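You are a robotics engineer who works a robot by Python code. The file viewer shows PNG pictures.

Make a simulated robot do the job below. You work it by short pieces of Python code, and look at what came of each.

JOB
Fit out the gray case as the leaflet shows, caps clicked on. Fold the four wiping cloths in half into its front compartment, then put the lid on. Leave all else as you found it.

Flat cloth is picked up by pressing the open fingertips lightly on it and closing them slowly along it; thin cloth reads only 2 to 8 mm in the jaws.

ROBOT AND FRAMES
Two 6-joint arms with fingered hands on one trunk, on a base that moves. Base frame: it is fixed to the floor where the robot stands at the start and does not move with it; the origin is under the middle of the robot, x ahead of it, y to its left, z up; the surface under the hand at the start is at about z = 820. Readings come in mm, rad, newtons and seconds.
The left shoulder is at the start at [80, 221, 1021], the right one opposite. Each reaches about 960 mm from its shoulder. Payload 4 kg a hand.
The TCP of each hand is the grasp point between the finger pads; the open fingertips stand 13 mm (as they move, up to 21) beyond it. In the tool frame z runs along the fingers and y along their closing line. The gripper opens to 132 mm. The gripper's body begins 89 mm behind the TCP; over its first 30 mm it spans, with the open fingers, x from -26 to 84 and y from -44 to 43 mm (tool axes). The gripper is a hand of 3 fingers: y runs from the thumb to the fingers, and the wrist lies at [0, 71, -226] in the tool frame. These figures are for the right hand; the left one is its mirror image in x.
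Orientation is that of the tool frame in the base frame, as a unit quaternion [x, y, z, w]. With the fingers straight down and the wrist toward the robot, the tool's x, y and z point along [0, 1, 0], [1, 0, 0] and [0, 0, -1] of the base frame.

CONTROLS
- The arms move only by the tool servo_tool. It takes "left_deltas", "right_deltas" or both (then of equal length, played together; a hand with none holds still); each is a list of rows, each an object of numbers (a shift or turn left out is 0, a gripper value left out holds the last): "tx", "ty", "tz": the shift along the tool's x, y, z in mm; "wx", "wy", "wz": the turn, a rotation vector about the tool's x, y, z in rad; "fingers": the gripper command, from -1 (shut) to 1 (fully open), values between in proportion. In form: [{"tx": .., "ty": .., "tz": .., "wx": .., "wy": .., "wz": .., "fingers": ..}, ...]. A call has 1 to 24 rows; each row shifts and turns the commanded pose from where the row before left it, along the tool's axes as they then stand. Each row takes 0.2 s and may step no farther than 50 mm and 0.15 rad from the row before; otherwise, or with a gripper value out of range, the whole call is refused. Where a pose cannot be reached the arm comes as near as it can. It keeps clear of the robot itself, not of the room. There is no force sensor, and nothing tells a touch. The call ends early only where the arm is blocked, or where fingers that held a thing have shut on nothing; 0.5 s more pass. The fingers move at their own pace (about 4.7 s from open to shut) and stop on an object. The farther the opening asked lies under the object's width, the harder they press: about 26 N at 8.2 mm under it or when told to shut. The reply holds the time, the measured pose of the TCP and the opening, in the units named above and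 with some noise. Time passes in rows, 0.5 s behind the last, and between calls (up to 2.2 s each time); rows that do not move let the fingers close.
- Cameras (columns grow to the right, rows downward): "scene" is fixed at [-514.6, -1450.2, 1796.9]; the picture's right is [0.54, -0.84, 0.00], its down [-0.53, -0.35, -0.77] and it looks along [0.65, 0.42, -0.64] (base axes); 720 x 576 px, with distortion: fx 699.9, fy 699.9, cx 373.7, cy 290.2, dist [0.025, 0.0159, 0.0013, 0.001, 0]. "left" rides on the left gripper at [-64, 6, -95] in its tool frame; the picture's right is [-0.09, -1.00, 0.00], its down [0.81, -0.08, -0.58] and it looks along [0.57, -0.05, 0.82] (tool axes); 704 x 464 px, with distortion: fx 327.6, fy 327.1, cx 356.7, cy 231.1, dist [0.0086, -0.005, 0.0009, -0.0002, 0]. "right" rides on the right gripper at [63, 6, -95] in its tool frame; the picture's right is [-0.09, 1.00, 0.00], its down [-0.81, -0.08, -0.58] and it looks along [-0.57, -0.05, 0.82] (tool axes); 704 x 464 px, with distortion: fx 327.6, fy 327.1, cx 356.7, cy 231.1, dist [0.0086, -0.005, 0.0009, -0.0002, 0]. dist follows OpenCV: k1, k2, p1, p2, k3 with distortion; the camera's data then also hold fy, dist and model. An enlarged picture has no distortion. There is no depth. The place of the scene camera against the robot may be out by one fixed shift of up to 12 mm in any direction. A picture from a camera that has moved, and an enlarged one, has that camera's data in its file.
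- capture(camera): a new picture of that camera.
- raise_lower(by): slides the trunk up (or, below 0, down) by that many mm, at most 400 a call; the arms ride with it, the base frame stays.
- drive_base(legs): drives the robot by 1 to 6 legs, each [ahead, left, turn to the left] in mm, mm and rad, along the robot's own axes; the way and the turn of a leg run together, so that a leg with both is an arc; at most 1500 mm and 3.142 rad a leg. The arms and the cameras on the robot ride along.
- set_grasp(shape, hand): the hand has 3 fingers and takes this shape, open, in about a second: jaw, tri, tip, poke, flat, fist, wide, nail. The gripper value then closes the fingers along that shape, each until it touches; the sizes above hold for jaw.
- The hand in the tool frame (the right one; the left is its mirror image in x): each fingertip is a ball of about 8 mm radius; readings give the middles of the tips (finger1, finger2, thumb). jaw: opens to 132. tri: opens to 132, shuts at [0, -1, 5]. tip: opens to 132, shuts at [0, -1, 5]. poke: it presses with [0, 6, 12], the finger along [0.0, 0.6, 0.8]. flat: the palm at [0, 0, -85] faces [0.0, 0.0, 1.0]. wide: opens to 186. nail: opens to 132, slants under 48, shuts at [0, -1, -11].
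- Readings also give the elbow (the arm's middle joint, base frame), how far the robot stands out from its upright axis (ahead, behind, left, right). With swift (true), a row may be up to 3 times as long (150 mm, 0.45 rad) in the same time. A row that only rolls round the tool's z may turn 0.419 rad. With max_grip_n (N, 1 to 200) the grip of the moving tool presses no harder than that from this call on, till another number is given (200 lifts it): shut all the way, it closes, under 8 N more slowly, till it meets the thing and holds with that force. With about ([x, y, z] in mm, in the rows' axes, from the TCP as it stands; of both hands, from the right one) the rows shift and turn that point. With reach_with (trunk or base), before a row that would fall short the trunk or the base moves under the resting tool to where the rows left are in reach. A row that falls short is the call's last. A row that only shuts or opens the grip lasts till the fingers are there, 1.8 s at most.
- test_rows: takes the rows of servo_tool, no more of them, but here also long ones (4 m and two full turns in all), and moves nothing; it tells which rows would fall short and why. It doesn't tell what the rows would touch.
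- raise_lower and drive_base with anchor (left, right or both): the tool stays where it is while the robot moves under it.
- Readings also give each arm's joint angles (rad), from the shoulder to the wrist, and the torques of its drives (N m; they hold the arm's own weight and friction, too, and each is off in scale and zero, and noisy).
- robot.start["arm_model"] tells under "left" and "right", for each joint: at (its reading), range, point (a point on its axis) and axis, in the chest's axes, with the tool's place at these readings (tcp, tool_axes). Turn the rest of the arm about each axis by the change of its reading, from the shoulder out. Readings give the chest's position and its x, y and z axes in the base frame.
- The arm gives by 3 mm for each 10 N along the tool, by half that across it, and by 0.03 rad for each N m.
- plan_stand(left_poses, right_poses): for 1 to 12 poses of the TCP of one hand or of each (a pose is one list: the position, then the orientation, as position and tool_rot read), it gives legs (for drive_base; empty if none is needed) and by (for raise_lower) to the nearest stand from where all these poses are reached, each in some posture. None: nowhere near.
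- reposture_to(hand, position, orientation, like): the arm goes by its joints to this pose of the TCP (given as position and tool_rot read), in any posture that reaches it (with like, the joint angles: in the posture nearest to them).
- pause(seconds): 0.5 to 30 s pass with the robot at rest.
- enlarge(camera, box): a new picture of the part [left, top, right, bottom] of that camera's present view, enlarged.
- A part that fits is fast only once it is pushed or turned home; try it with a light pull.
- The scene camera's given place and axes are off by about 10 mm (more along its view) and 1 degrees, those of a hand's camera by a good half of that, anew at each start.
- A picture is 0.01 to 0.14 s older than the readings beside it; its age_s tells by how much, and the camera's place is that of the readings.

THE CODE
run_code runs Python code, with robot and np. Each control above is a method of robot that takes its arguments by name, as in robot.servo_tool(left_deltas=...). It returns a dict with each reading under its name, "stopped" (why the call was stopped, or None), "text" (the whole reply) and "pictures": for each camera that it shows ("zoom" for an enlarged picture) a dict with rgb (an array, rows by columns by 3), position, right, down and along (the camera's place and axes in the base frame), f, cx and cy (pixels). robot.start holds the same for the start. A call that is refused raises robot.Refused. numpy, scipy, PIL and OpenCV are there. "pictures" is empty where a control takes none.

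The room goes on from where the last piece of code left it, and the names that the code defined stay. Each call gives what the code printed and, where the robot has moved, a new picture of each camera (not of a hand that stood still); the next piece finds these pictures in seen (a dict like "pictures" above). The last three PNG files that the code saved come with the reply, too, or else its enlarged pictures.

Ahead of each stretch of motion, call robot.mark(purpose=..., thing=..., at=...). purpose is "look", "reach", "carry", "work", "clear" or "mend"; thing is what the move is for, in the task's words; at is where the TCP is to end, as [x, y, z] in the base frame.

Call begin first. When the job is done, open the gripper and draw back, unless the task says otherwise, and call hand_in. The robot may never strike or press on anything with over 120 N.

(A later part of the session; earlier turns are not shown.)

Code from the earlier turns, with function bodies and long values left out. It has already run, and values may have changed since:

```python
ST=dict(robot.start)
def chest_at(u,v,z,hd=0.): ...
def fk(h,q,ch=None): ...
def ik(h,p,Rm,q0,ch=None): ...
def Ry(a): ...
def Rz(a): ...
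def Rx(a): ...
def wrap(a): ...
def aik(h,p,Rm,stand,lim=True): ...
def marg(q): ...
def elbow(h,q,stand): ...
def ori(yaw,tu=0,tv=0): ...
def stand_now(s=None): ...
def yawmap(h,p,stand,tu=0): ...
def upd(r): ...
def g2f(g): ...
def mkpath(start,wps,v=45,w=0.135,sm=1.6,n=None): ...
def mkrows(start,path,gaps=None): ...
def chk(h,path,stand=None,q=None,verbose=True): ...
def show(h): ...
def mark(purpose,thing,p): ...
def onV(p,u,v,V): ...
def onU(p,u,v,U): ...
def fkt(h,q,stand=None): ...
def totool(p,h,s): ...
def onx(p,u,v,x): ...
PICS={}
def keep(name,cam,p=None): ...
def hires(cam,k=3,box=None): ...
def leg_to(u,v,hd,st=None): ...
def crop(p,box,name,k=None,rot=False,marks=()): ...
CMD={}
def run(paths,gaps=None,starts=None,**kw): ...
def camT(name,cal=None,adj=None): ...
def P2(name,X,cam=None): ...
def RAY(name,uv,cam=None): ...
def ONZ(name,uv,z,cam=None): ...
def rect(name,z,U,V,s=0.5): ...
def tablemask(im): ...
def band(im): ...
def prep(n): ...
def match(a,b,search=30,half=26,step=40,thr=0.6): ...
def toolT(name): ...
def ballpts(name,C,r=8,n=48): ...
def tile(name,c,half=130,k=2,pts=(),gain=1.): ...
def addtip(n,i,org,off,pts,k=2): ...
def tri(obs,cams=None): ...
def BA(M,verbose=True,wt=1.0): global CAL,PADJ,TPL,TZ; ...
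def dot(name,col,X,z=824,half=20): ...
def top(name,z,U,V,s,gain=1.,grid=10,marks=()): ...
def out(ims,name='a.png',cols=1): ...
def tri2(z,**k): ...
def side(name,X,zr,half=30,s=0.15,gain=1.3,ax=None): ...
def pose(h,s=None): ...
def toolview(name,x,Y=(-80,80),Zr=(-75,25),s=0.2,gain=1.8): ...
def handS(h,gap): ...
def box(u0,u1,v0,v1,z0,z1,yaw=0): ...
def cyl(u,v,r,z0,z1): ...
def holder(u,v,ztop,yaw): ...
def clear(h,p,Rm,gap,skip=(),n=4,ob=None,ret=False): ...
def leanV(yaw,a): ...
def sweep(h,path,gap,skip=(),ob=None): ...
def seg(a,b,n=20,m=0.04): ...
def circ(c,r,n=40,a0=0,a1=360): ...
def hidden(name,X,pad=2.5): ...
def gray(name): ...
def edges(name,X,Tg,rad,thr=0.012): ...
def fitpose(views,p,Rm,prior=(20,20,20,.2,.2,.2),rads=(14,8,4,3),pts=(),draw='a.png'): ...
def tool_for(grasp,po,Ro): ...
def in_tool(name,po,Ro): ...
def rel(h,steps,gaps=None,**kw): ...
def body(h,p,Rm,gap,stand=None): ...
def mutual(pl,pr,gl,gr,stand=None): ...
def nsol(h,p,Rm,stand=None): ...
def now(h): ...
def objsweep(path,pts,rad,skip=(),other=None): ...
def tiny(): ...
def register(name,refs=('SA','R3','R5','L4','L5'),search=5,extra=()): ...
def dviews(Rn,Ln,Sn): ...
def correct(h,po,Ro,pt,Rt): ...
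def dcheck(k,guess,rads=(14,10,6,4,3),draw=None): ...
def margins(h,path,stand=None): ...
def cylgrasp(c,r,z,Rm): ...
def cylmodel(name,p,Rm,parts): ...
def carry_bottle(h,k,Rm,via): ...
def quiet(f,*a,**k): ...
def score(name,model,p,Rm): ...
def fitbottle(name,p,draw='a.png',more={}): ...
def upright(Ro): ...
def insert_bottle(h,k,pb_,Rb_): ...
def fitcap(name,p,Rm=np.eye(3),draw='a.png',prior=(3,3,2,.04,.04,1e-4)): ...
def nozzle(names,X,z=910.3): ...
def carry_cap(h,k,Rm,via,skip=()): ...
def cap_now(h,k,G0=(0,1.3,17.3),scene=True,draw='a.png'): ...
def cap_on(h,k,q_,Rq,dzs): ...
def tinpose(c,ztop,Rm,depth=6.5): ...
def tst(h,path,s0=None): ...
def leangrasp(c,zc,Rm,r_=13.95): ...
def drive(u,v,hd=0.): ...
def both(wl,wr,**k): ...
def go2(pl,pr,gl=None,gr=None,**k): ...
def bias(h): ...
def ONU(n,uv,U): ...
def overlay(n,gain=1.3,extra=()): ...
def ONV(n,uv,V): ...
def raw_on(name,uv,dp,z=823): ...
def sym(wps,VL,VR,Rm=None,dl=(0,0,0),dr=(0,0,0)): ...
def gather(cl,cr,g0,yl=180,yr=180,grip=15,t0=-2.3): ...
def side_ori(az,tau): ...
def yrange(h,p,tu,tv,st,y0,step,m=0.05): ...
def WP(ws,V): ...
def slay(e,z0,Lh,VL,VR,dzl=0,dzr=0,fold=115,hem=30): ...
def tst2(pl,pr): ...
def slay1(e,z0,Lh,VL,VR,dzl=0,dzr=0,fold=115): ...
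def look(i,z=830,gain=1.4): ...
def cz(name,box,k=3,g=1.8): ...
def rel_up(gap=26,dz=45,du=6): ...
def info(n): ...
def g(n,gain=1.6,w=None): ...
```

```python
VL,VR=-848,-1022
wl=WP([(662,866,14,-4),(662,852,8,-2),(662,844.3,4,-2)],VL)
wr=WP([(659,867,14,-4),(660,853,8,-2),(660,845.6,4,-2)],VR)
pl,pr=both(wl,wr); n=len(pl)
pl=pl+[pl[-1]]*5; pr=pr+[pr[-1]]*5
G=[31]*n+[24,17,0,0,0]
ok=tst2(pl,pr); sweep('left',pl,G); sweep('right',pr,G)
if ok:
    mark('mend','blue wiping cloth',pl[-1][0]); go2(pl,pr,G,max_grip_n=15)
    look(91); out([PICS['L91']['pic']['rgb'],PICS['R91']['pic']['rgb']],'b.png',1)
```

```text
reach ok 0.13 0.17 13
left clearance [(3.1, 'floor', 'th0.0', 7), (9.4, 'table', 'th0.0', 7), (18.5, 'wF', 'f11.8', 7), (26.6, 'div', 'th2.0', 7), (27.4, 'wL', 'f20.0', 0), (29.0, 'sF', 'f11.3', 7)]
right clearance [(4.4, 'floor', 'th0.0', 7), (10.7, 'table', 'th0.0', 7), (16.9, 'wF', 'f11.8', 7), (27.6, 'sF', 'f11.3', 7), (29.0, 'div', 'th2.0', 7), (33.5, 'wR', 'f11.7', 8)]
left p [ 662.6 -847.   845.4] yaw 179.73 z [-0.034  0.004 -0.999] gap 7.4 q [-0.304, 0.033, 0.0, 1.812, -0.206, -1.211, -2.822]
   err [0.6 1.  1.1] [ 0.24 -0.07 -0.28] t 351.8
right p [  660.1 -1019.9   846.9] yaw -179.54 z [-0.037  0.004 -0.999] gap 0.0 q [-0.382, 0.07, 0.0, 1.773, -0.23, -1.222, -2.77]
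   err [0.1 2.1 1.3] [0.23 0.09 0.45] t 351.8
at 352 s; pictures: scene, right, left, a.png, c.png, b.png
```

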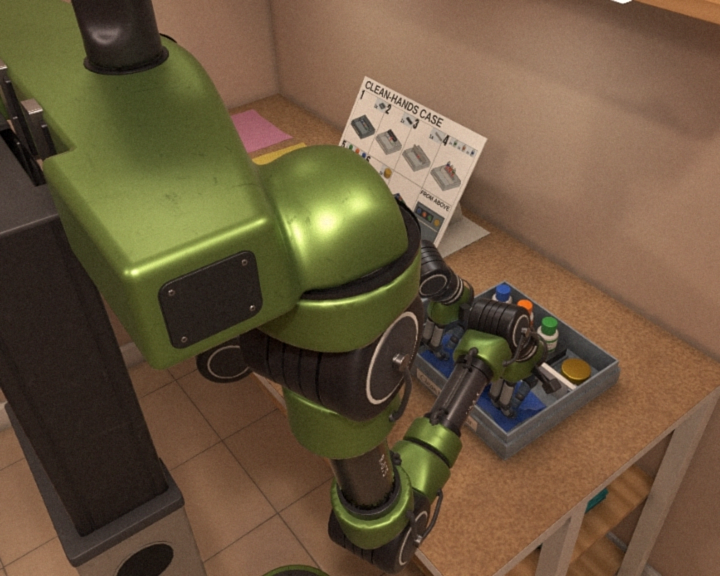

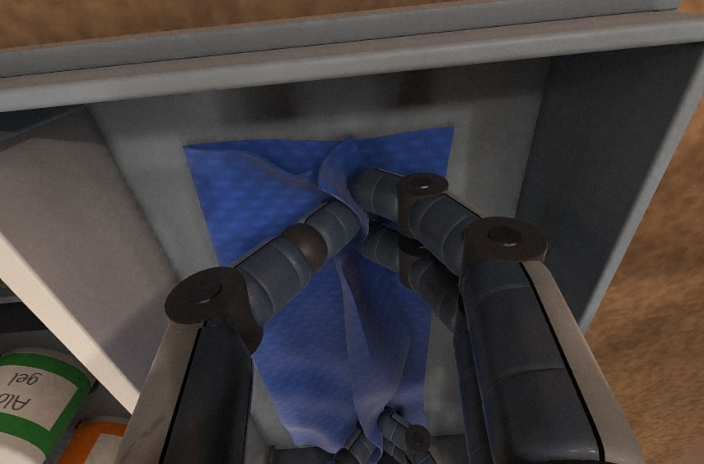

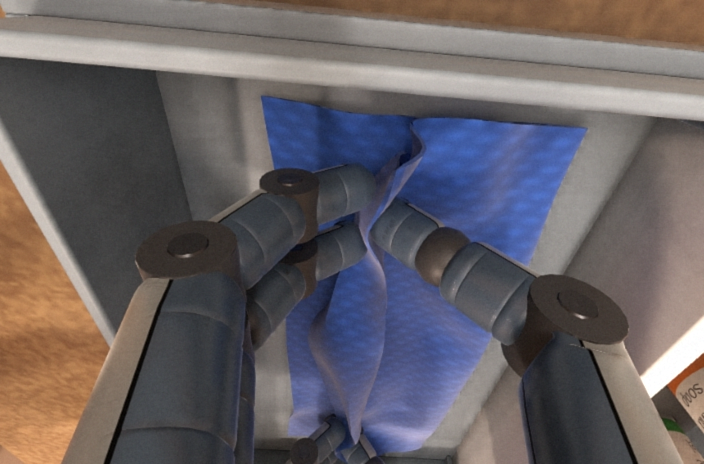

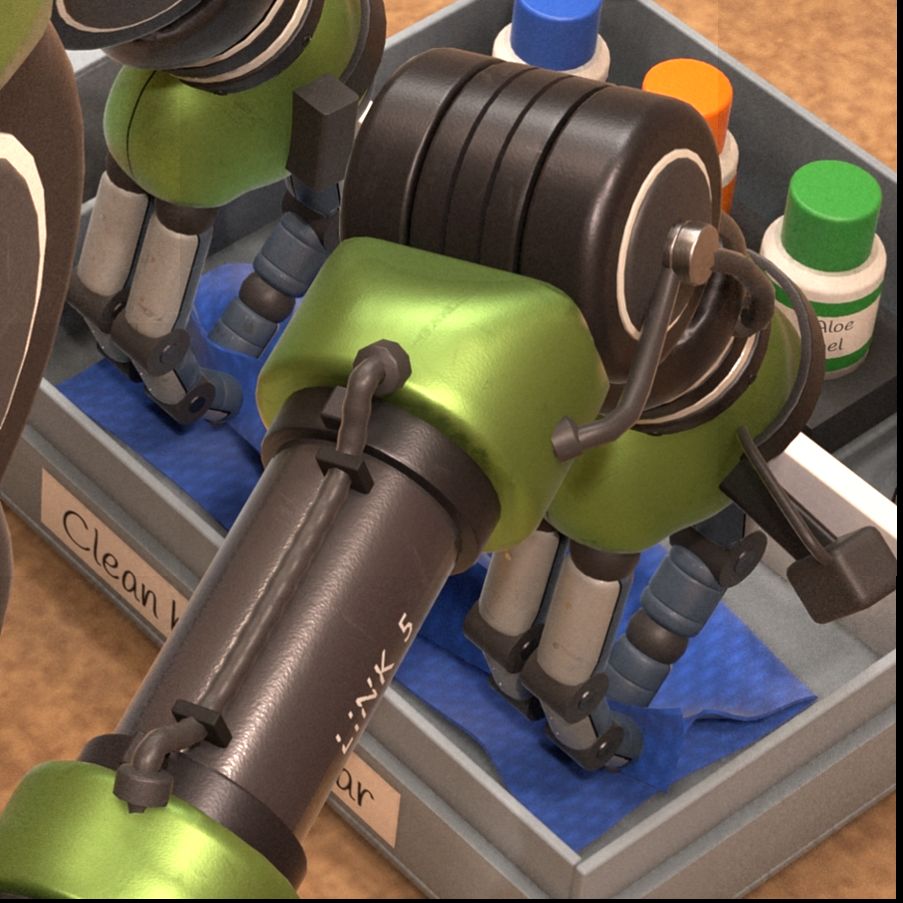

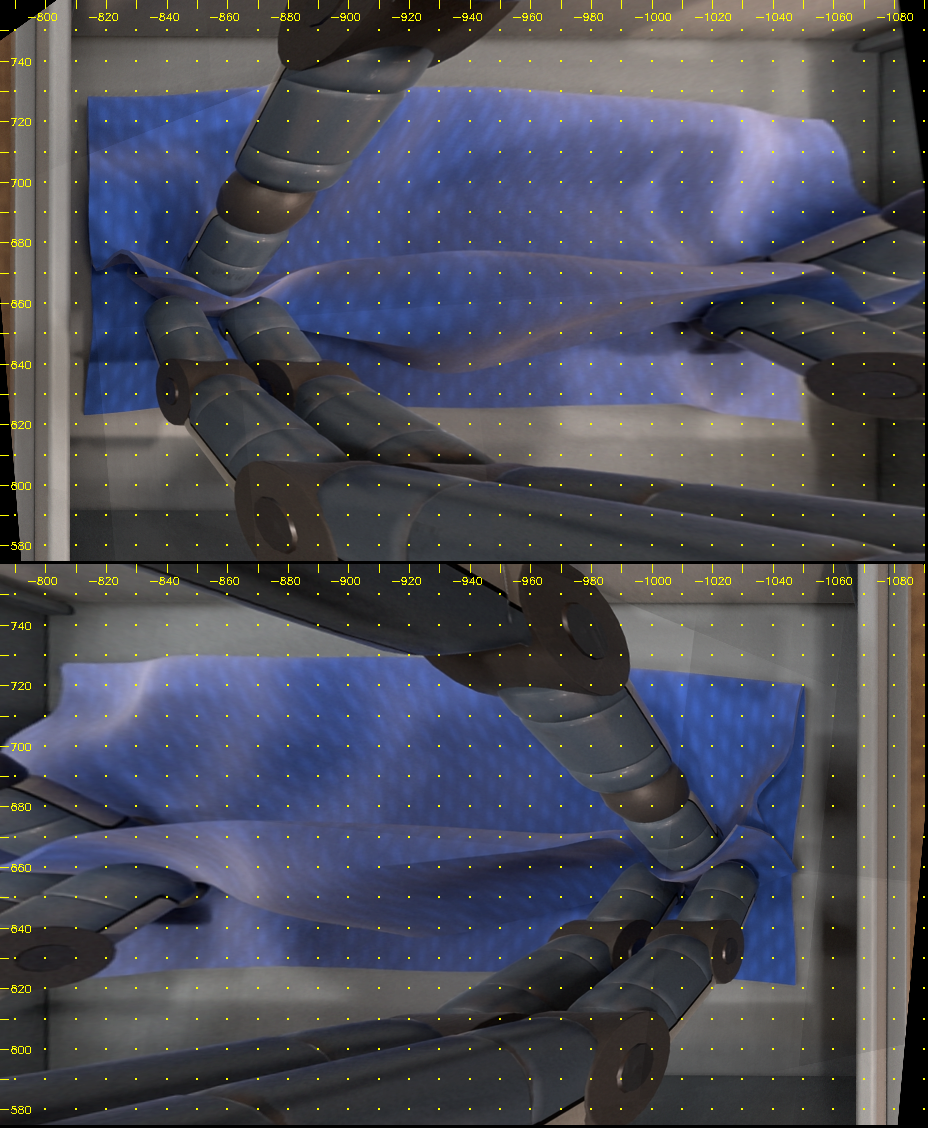

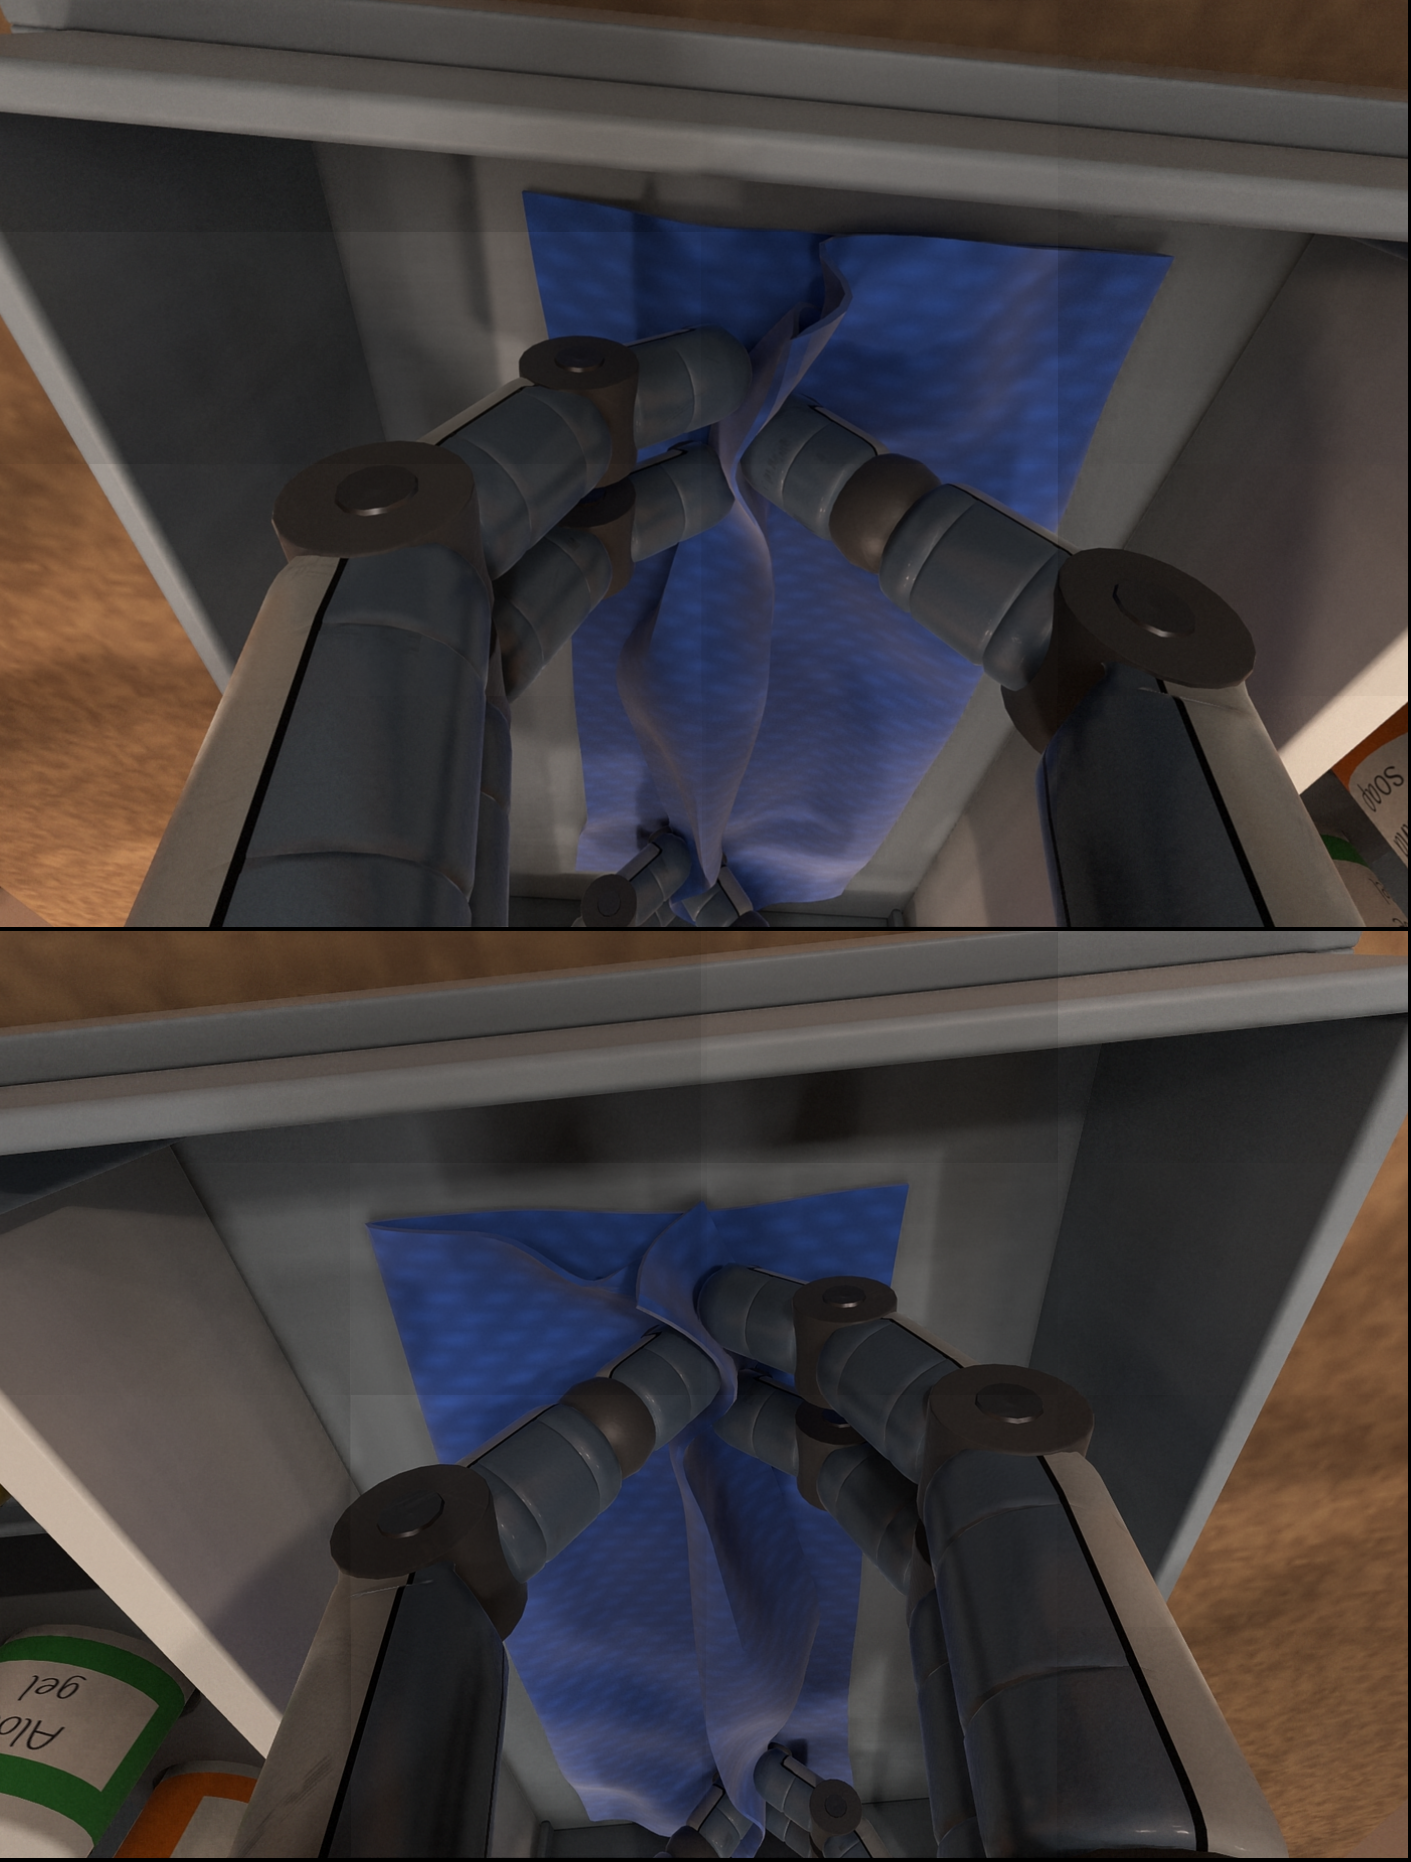

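```python
VL,VR=-847,-1023
wl=WP([(664,870,10,0),(668,960,25,2),(650,1035,25,4)],VL)
wr=WP([(664,871,10,0),(668,961,25,2),(650,1036,25,4)],VR)
pl,pr=both(wl,wr)
ok=tst2(pl,pr)
if ok:
    mark('mend','blue wiping cloth',pl[-1][0]); go2(pl,pr,None,max_grip_n=15)
    look(92); out([PICS['L92']['pic']['rgb'],PICS['R92']['pic']['rgb']],'b.png',1)
```

```text
reach ok 0.09 0.13 11
left p [ 650.7 -847.  1036.2] yaw 179.62 z [ 0.072  0.005 -0.997] gap 7.1 q [-0.335, 0.166, 0.0, 2.246, -0.241, -1.669, -2.918]
   err [0.7 0.  1.2] [ 0.31 -0.14 -0.36] t 354.7
right p [  650.4 -1021.7  1034.6] yaw -179.65 z [ 0.069  0.008 -0.998] gap 0.0 q [-0.408, 0.194, 0.0, 2.199, -0.262, -1.656, -2.876]
   err [ 0.4  1.3 -1.4] [0.42 0.05 0.38] t 354.7
at 356 s; pictures: scene, right, left, a.png, c.png, b.png
```

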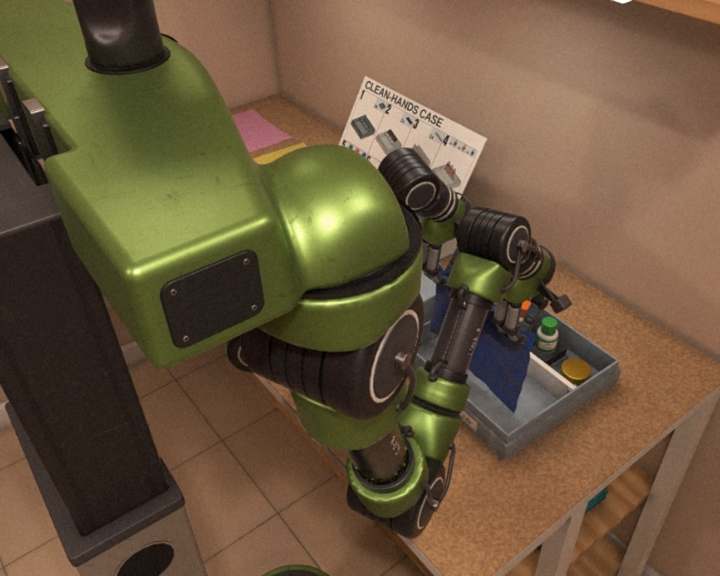

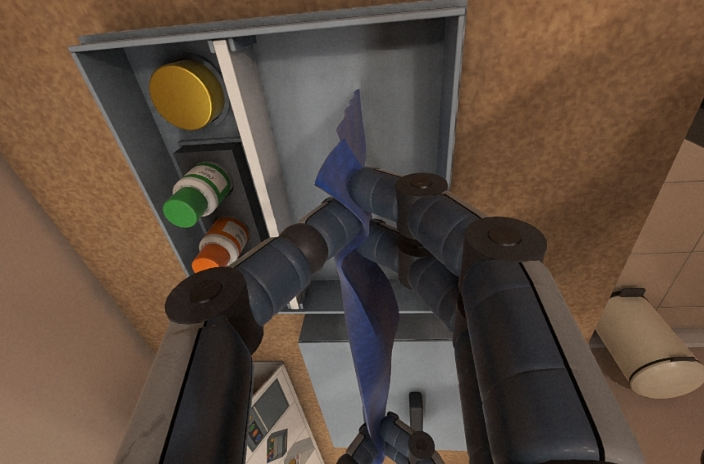

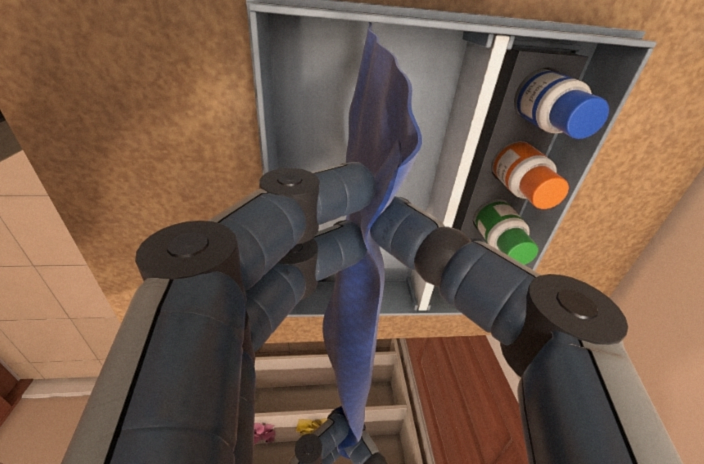

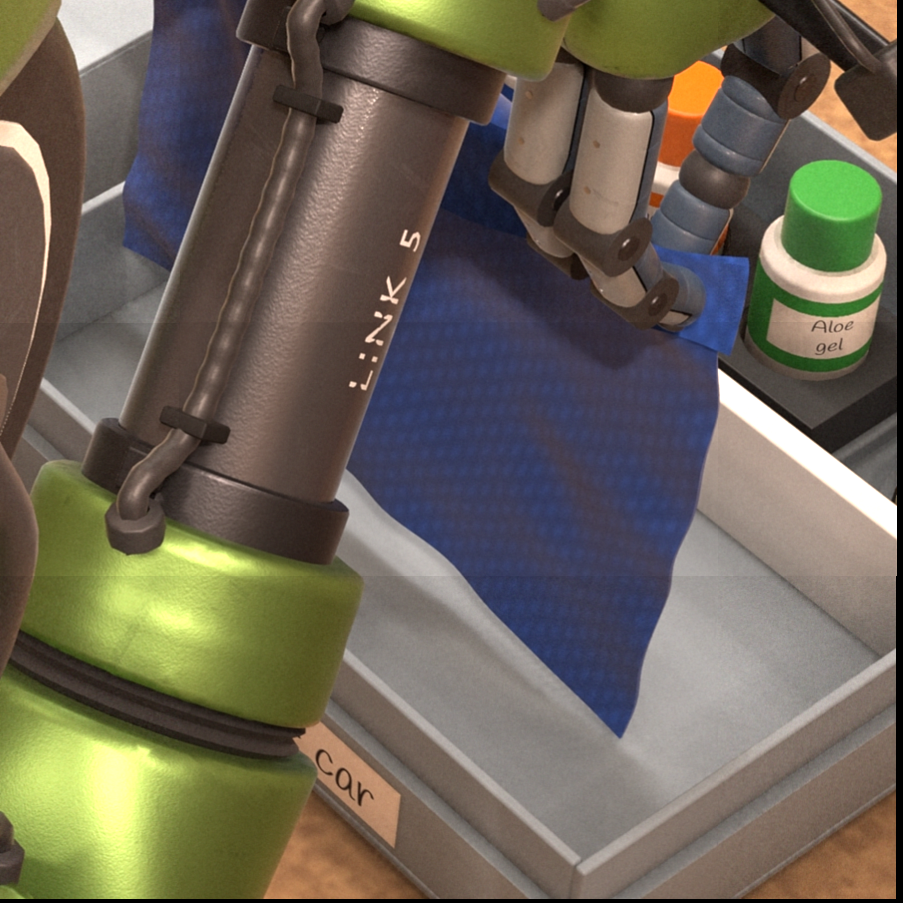

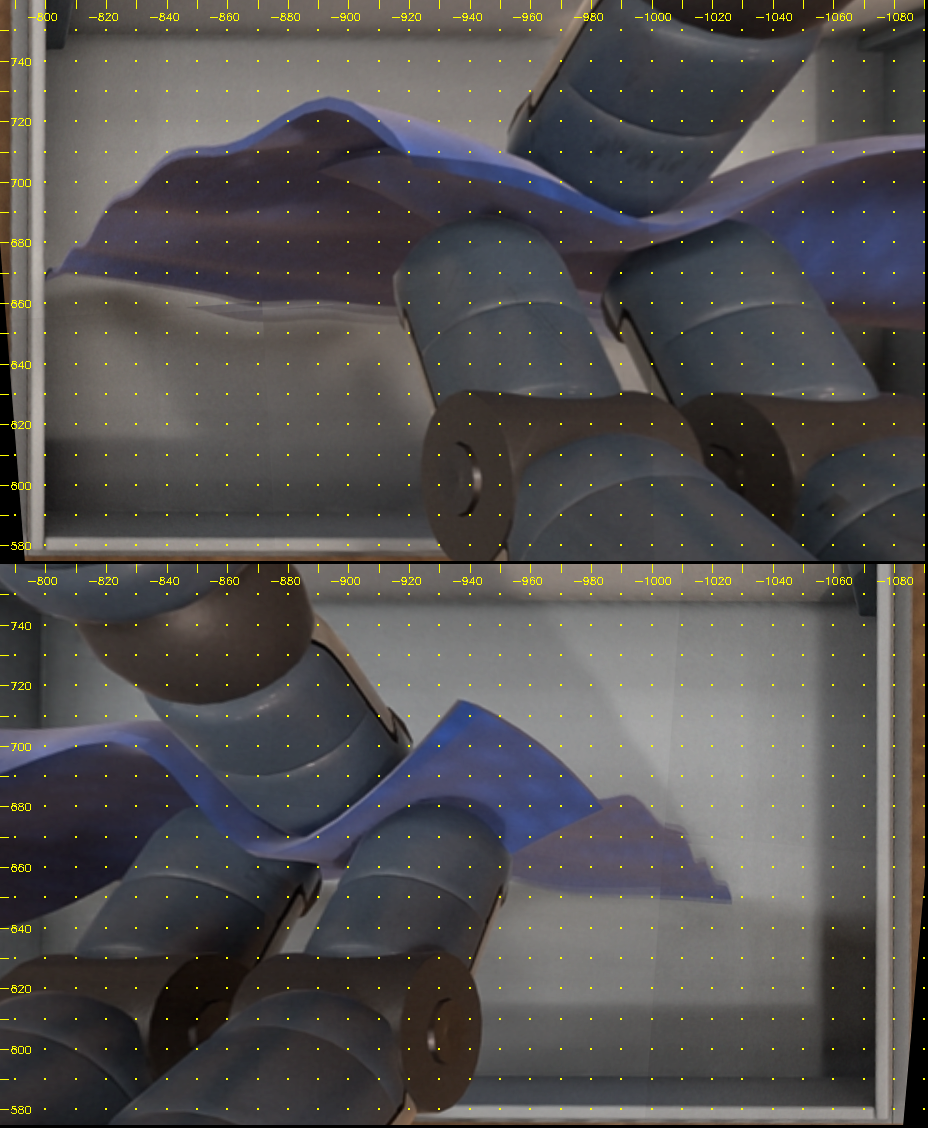

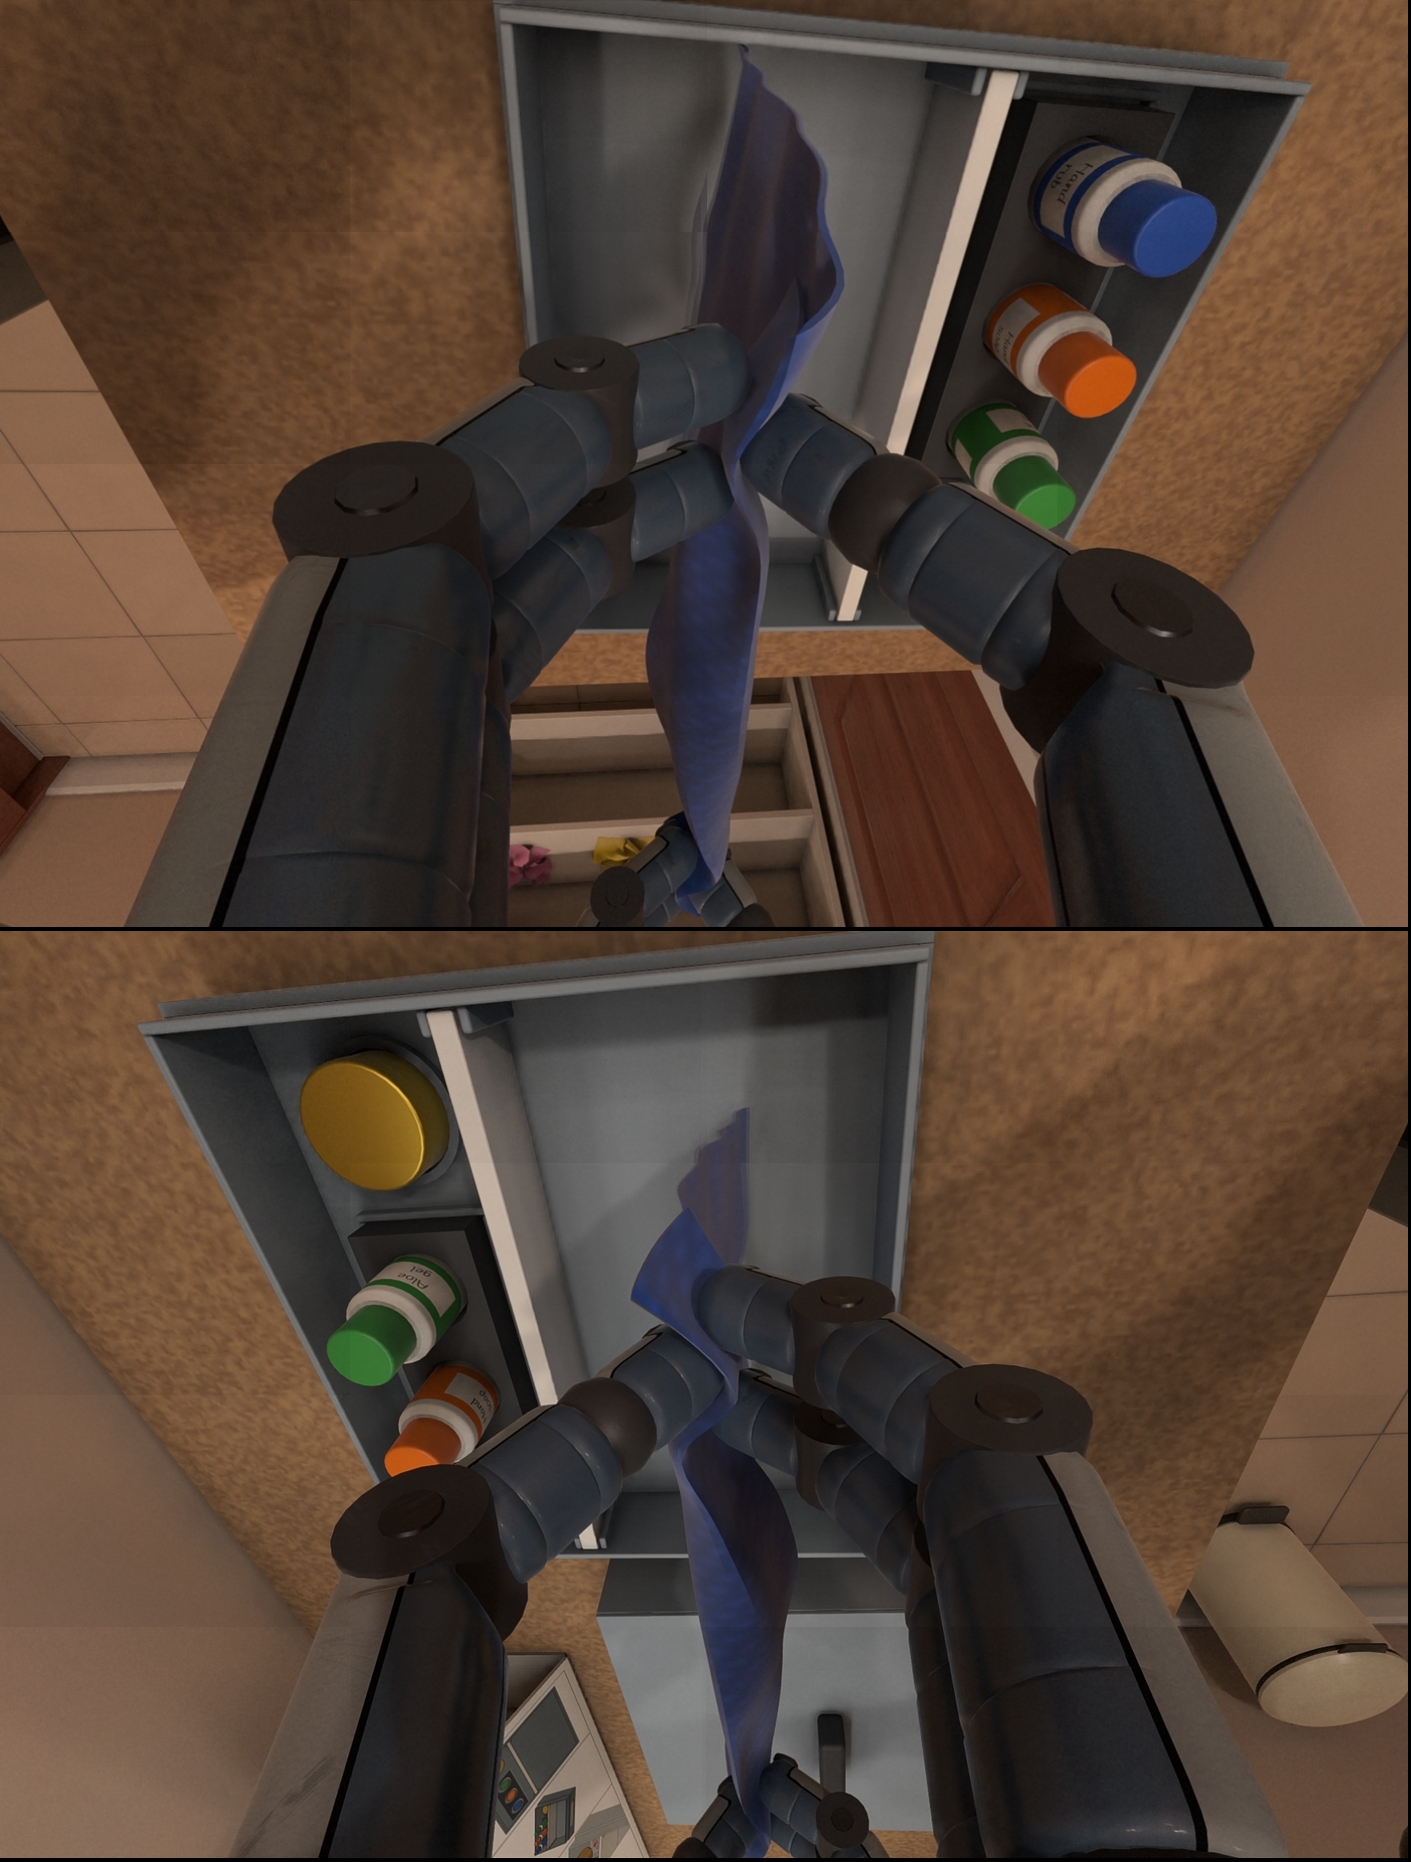

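```python
mark('mend','blue wiping cloth',[380,-847,846])
drive(36,-940,0.0)
print(CMD['left'][0],CMD['right'][0])
VL,VR=-847,-1023
wl=WP([(490,950,28,0),(440,862,22,0),(400,843,12,0),(380,841,8,0)],VL)
wr=WP([(490,951,28,0),(440,863,22,0),(400,844,12,0),(380,842,8,0)],VR)
pl,pr=both(wl,wr)
ok=tst2(pl,pr); sweep('left',pl,8); sweep('right',pr,8)
if ok:
    go2(pl,pr,None,max_grip_n=15)
    keep('L93','left',hires('left',2)); keep('R93','right',hires('right',2))
    out([top(n,822,(340,620),(-1090,-785),0.4,1.4,10) for n in ('L93','R93')],'c.png',2)
```

```text
stand [  39.703 -935.647 1391.3     -0.001]
[ 541.58  -830.633 1034.402] [  544.138 -1006.898  1035.502]
reach ok 0.1 0.13 17
left clearance [(7.0, 'table', 'f10.0', 16), (67.9, 'lid', 'cam', 9), (90.7, 'wF', 'th2.0', 7), (97.9, 'sF', 'th2.0', 8), (101.9, 'wL', 'th2.0', 7), (110.1, 'sL', 'th2.0', 8)]
right clearance [(8.0, 'table', 'f10.0', 16), (91.3, 'wF', 'th2.0', 7), (98.4, 'sF', 'th2.0', 8), (104.6, 'wR', 'th2.0', 7), (112.9, 'sR', 'th2.0', 8), (122.1, 'floor', 'th1.3', 8)]
left p [ 380.7 -845.4  842.3] yaw 179.47 z [ 0.006  0.008 -1.   ] gap 7.1 q [-0.599, -0.398, 0.0, 2.185, -0.401, -1.204, -2.524]
   err [0.7 1.6 1.3] [ 0.47 -0.33 -0.53] t 361.6
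right p [  379.7 -1021.6   840.6] yaw -179.54 z [ 0.003  0.008 -1.   ] gap 0.0 q [-0.604, -0.393, 0.0, 2.178, -0.394, -1.199, -2.51]
   err [-0.3  1.4 -1.4] [ 0.44 -0.17  0.46] t 361.6
at 362 s; pictures: scene, right, left, c.png
```

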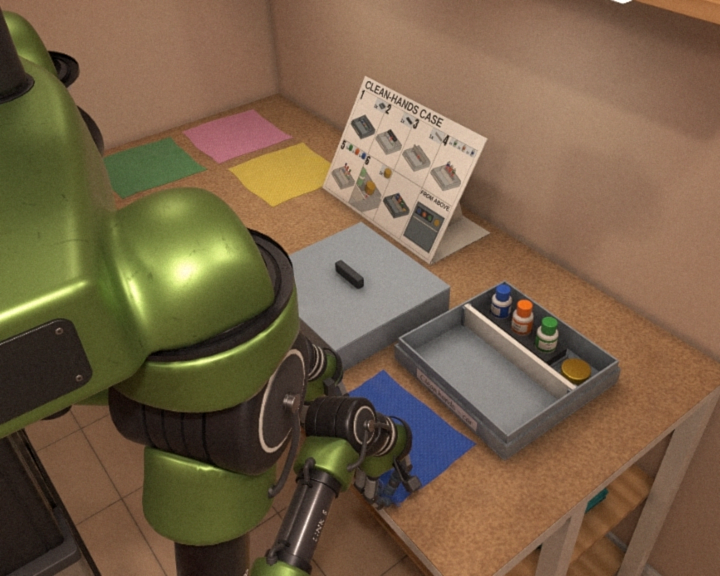

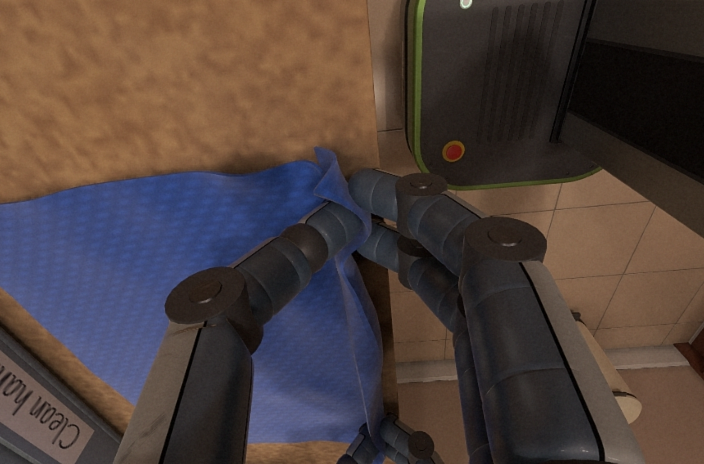

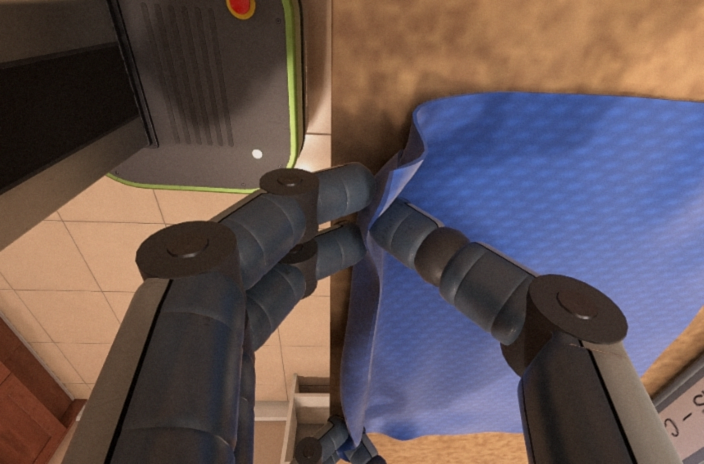

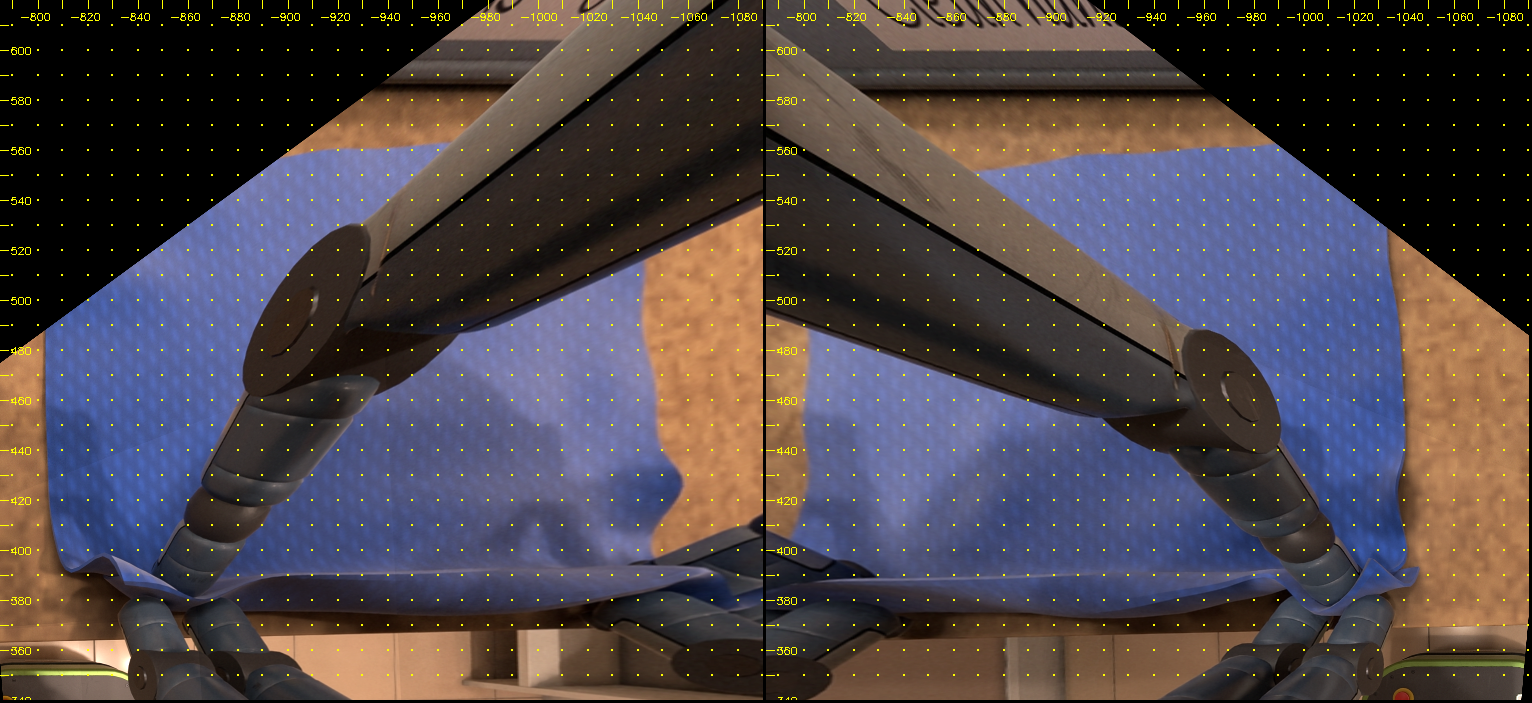

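```python
ps={}
for h,V,u in (('left',-829,434),('right',-1008,444)):
    p,Rm=CMD[h]
    first=[(p+[-2,0,-3],Rm),(p+[-3,0,-4],Rm),(p+[-3,0,-3],Rm),(p+[-3,0,2],Rm)]
    ps[h]=first+mkpath(first[-1],[(p+[0,0,30],Rm,16),(np.array([u,V,900.]),ori(183),18)],n=7)
pl,pr=ps['left'],ps['right']
G=[14,20,26,32]+[42]*7
ok=tst2(pl,pr); sweep('left',pl,G); sweep('right',pr,G)
if ok:
    mark('mend','blue wiping cloth',pl[-1][0]); go2(pl,pr,G)
    keep('L94','left',hires('left',2)); keep('R94','right',hires('right',2)); keep('S94','scene',hires('scene',5,(330,360,490,520)))
    out([top(n,822,(330,600),(-1075,-775),0.4,1.4,10) for n in ('L94','R94','S94')],'c.png',2)
```

```text
reach ok 0.31 0.28 11
left clearance [(3.0, 'table', 'f10.0', 1), (66.5, 'lid', 'th0.0', 10), (107.6, 'wF', 'th1.2', 10), (111.1, 'wL', 'th1.2', 10), (112.4, 'sF', 'th0.8', 10), (116.8, 'sL', 'th0.8', 10)]
right clearance [(4.0, 'table', 'f10.0', 1), (98.4, 'wF', 'th1.2', 10), (103.4, 'sF', 'th0.5', 10), (119.7, 'wR', 'th1.2', 10), (125.0, 'floor', 'th0.0', 10), (126.0, 'sR', 'th0.5', 10)]
left p [ 434.1 -828.   901.3] yaw -177.41 z [-0.001  0.003 -1.   ] gap 41.0 q [-0.442, -0.244, 0.0, 2.248, -0.314, -1.375, -2.695]
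   err [0.1 1.  1.3] [ 0.16  0.03 -0.41] t 364.9
right p [  443.6 -1006.1   899. ] yaw -176.84 z [ 0.001  0.009 -1.   ] gap 41.9 q [-0.511, -0.185, 0.0, 2.189, -0.29, -1.363, -2.716]
   err [-0.4  1.9 -1. ] [ 0.51 -0.06  0.16] t 364.9
at 365 s; pictures: scene, right, left, c.png
```

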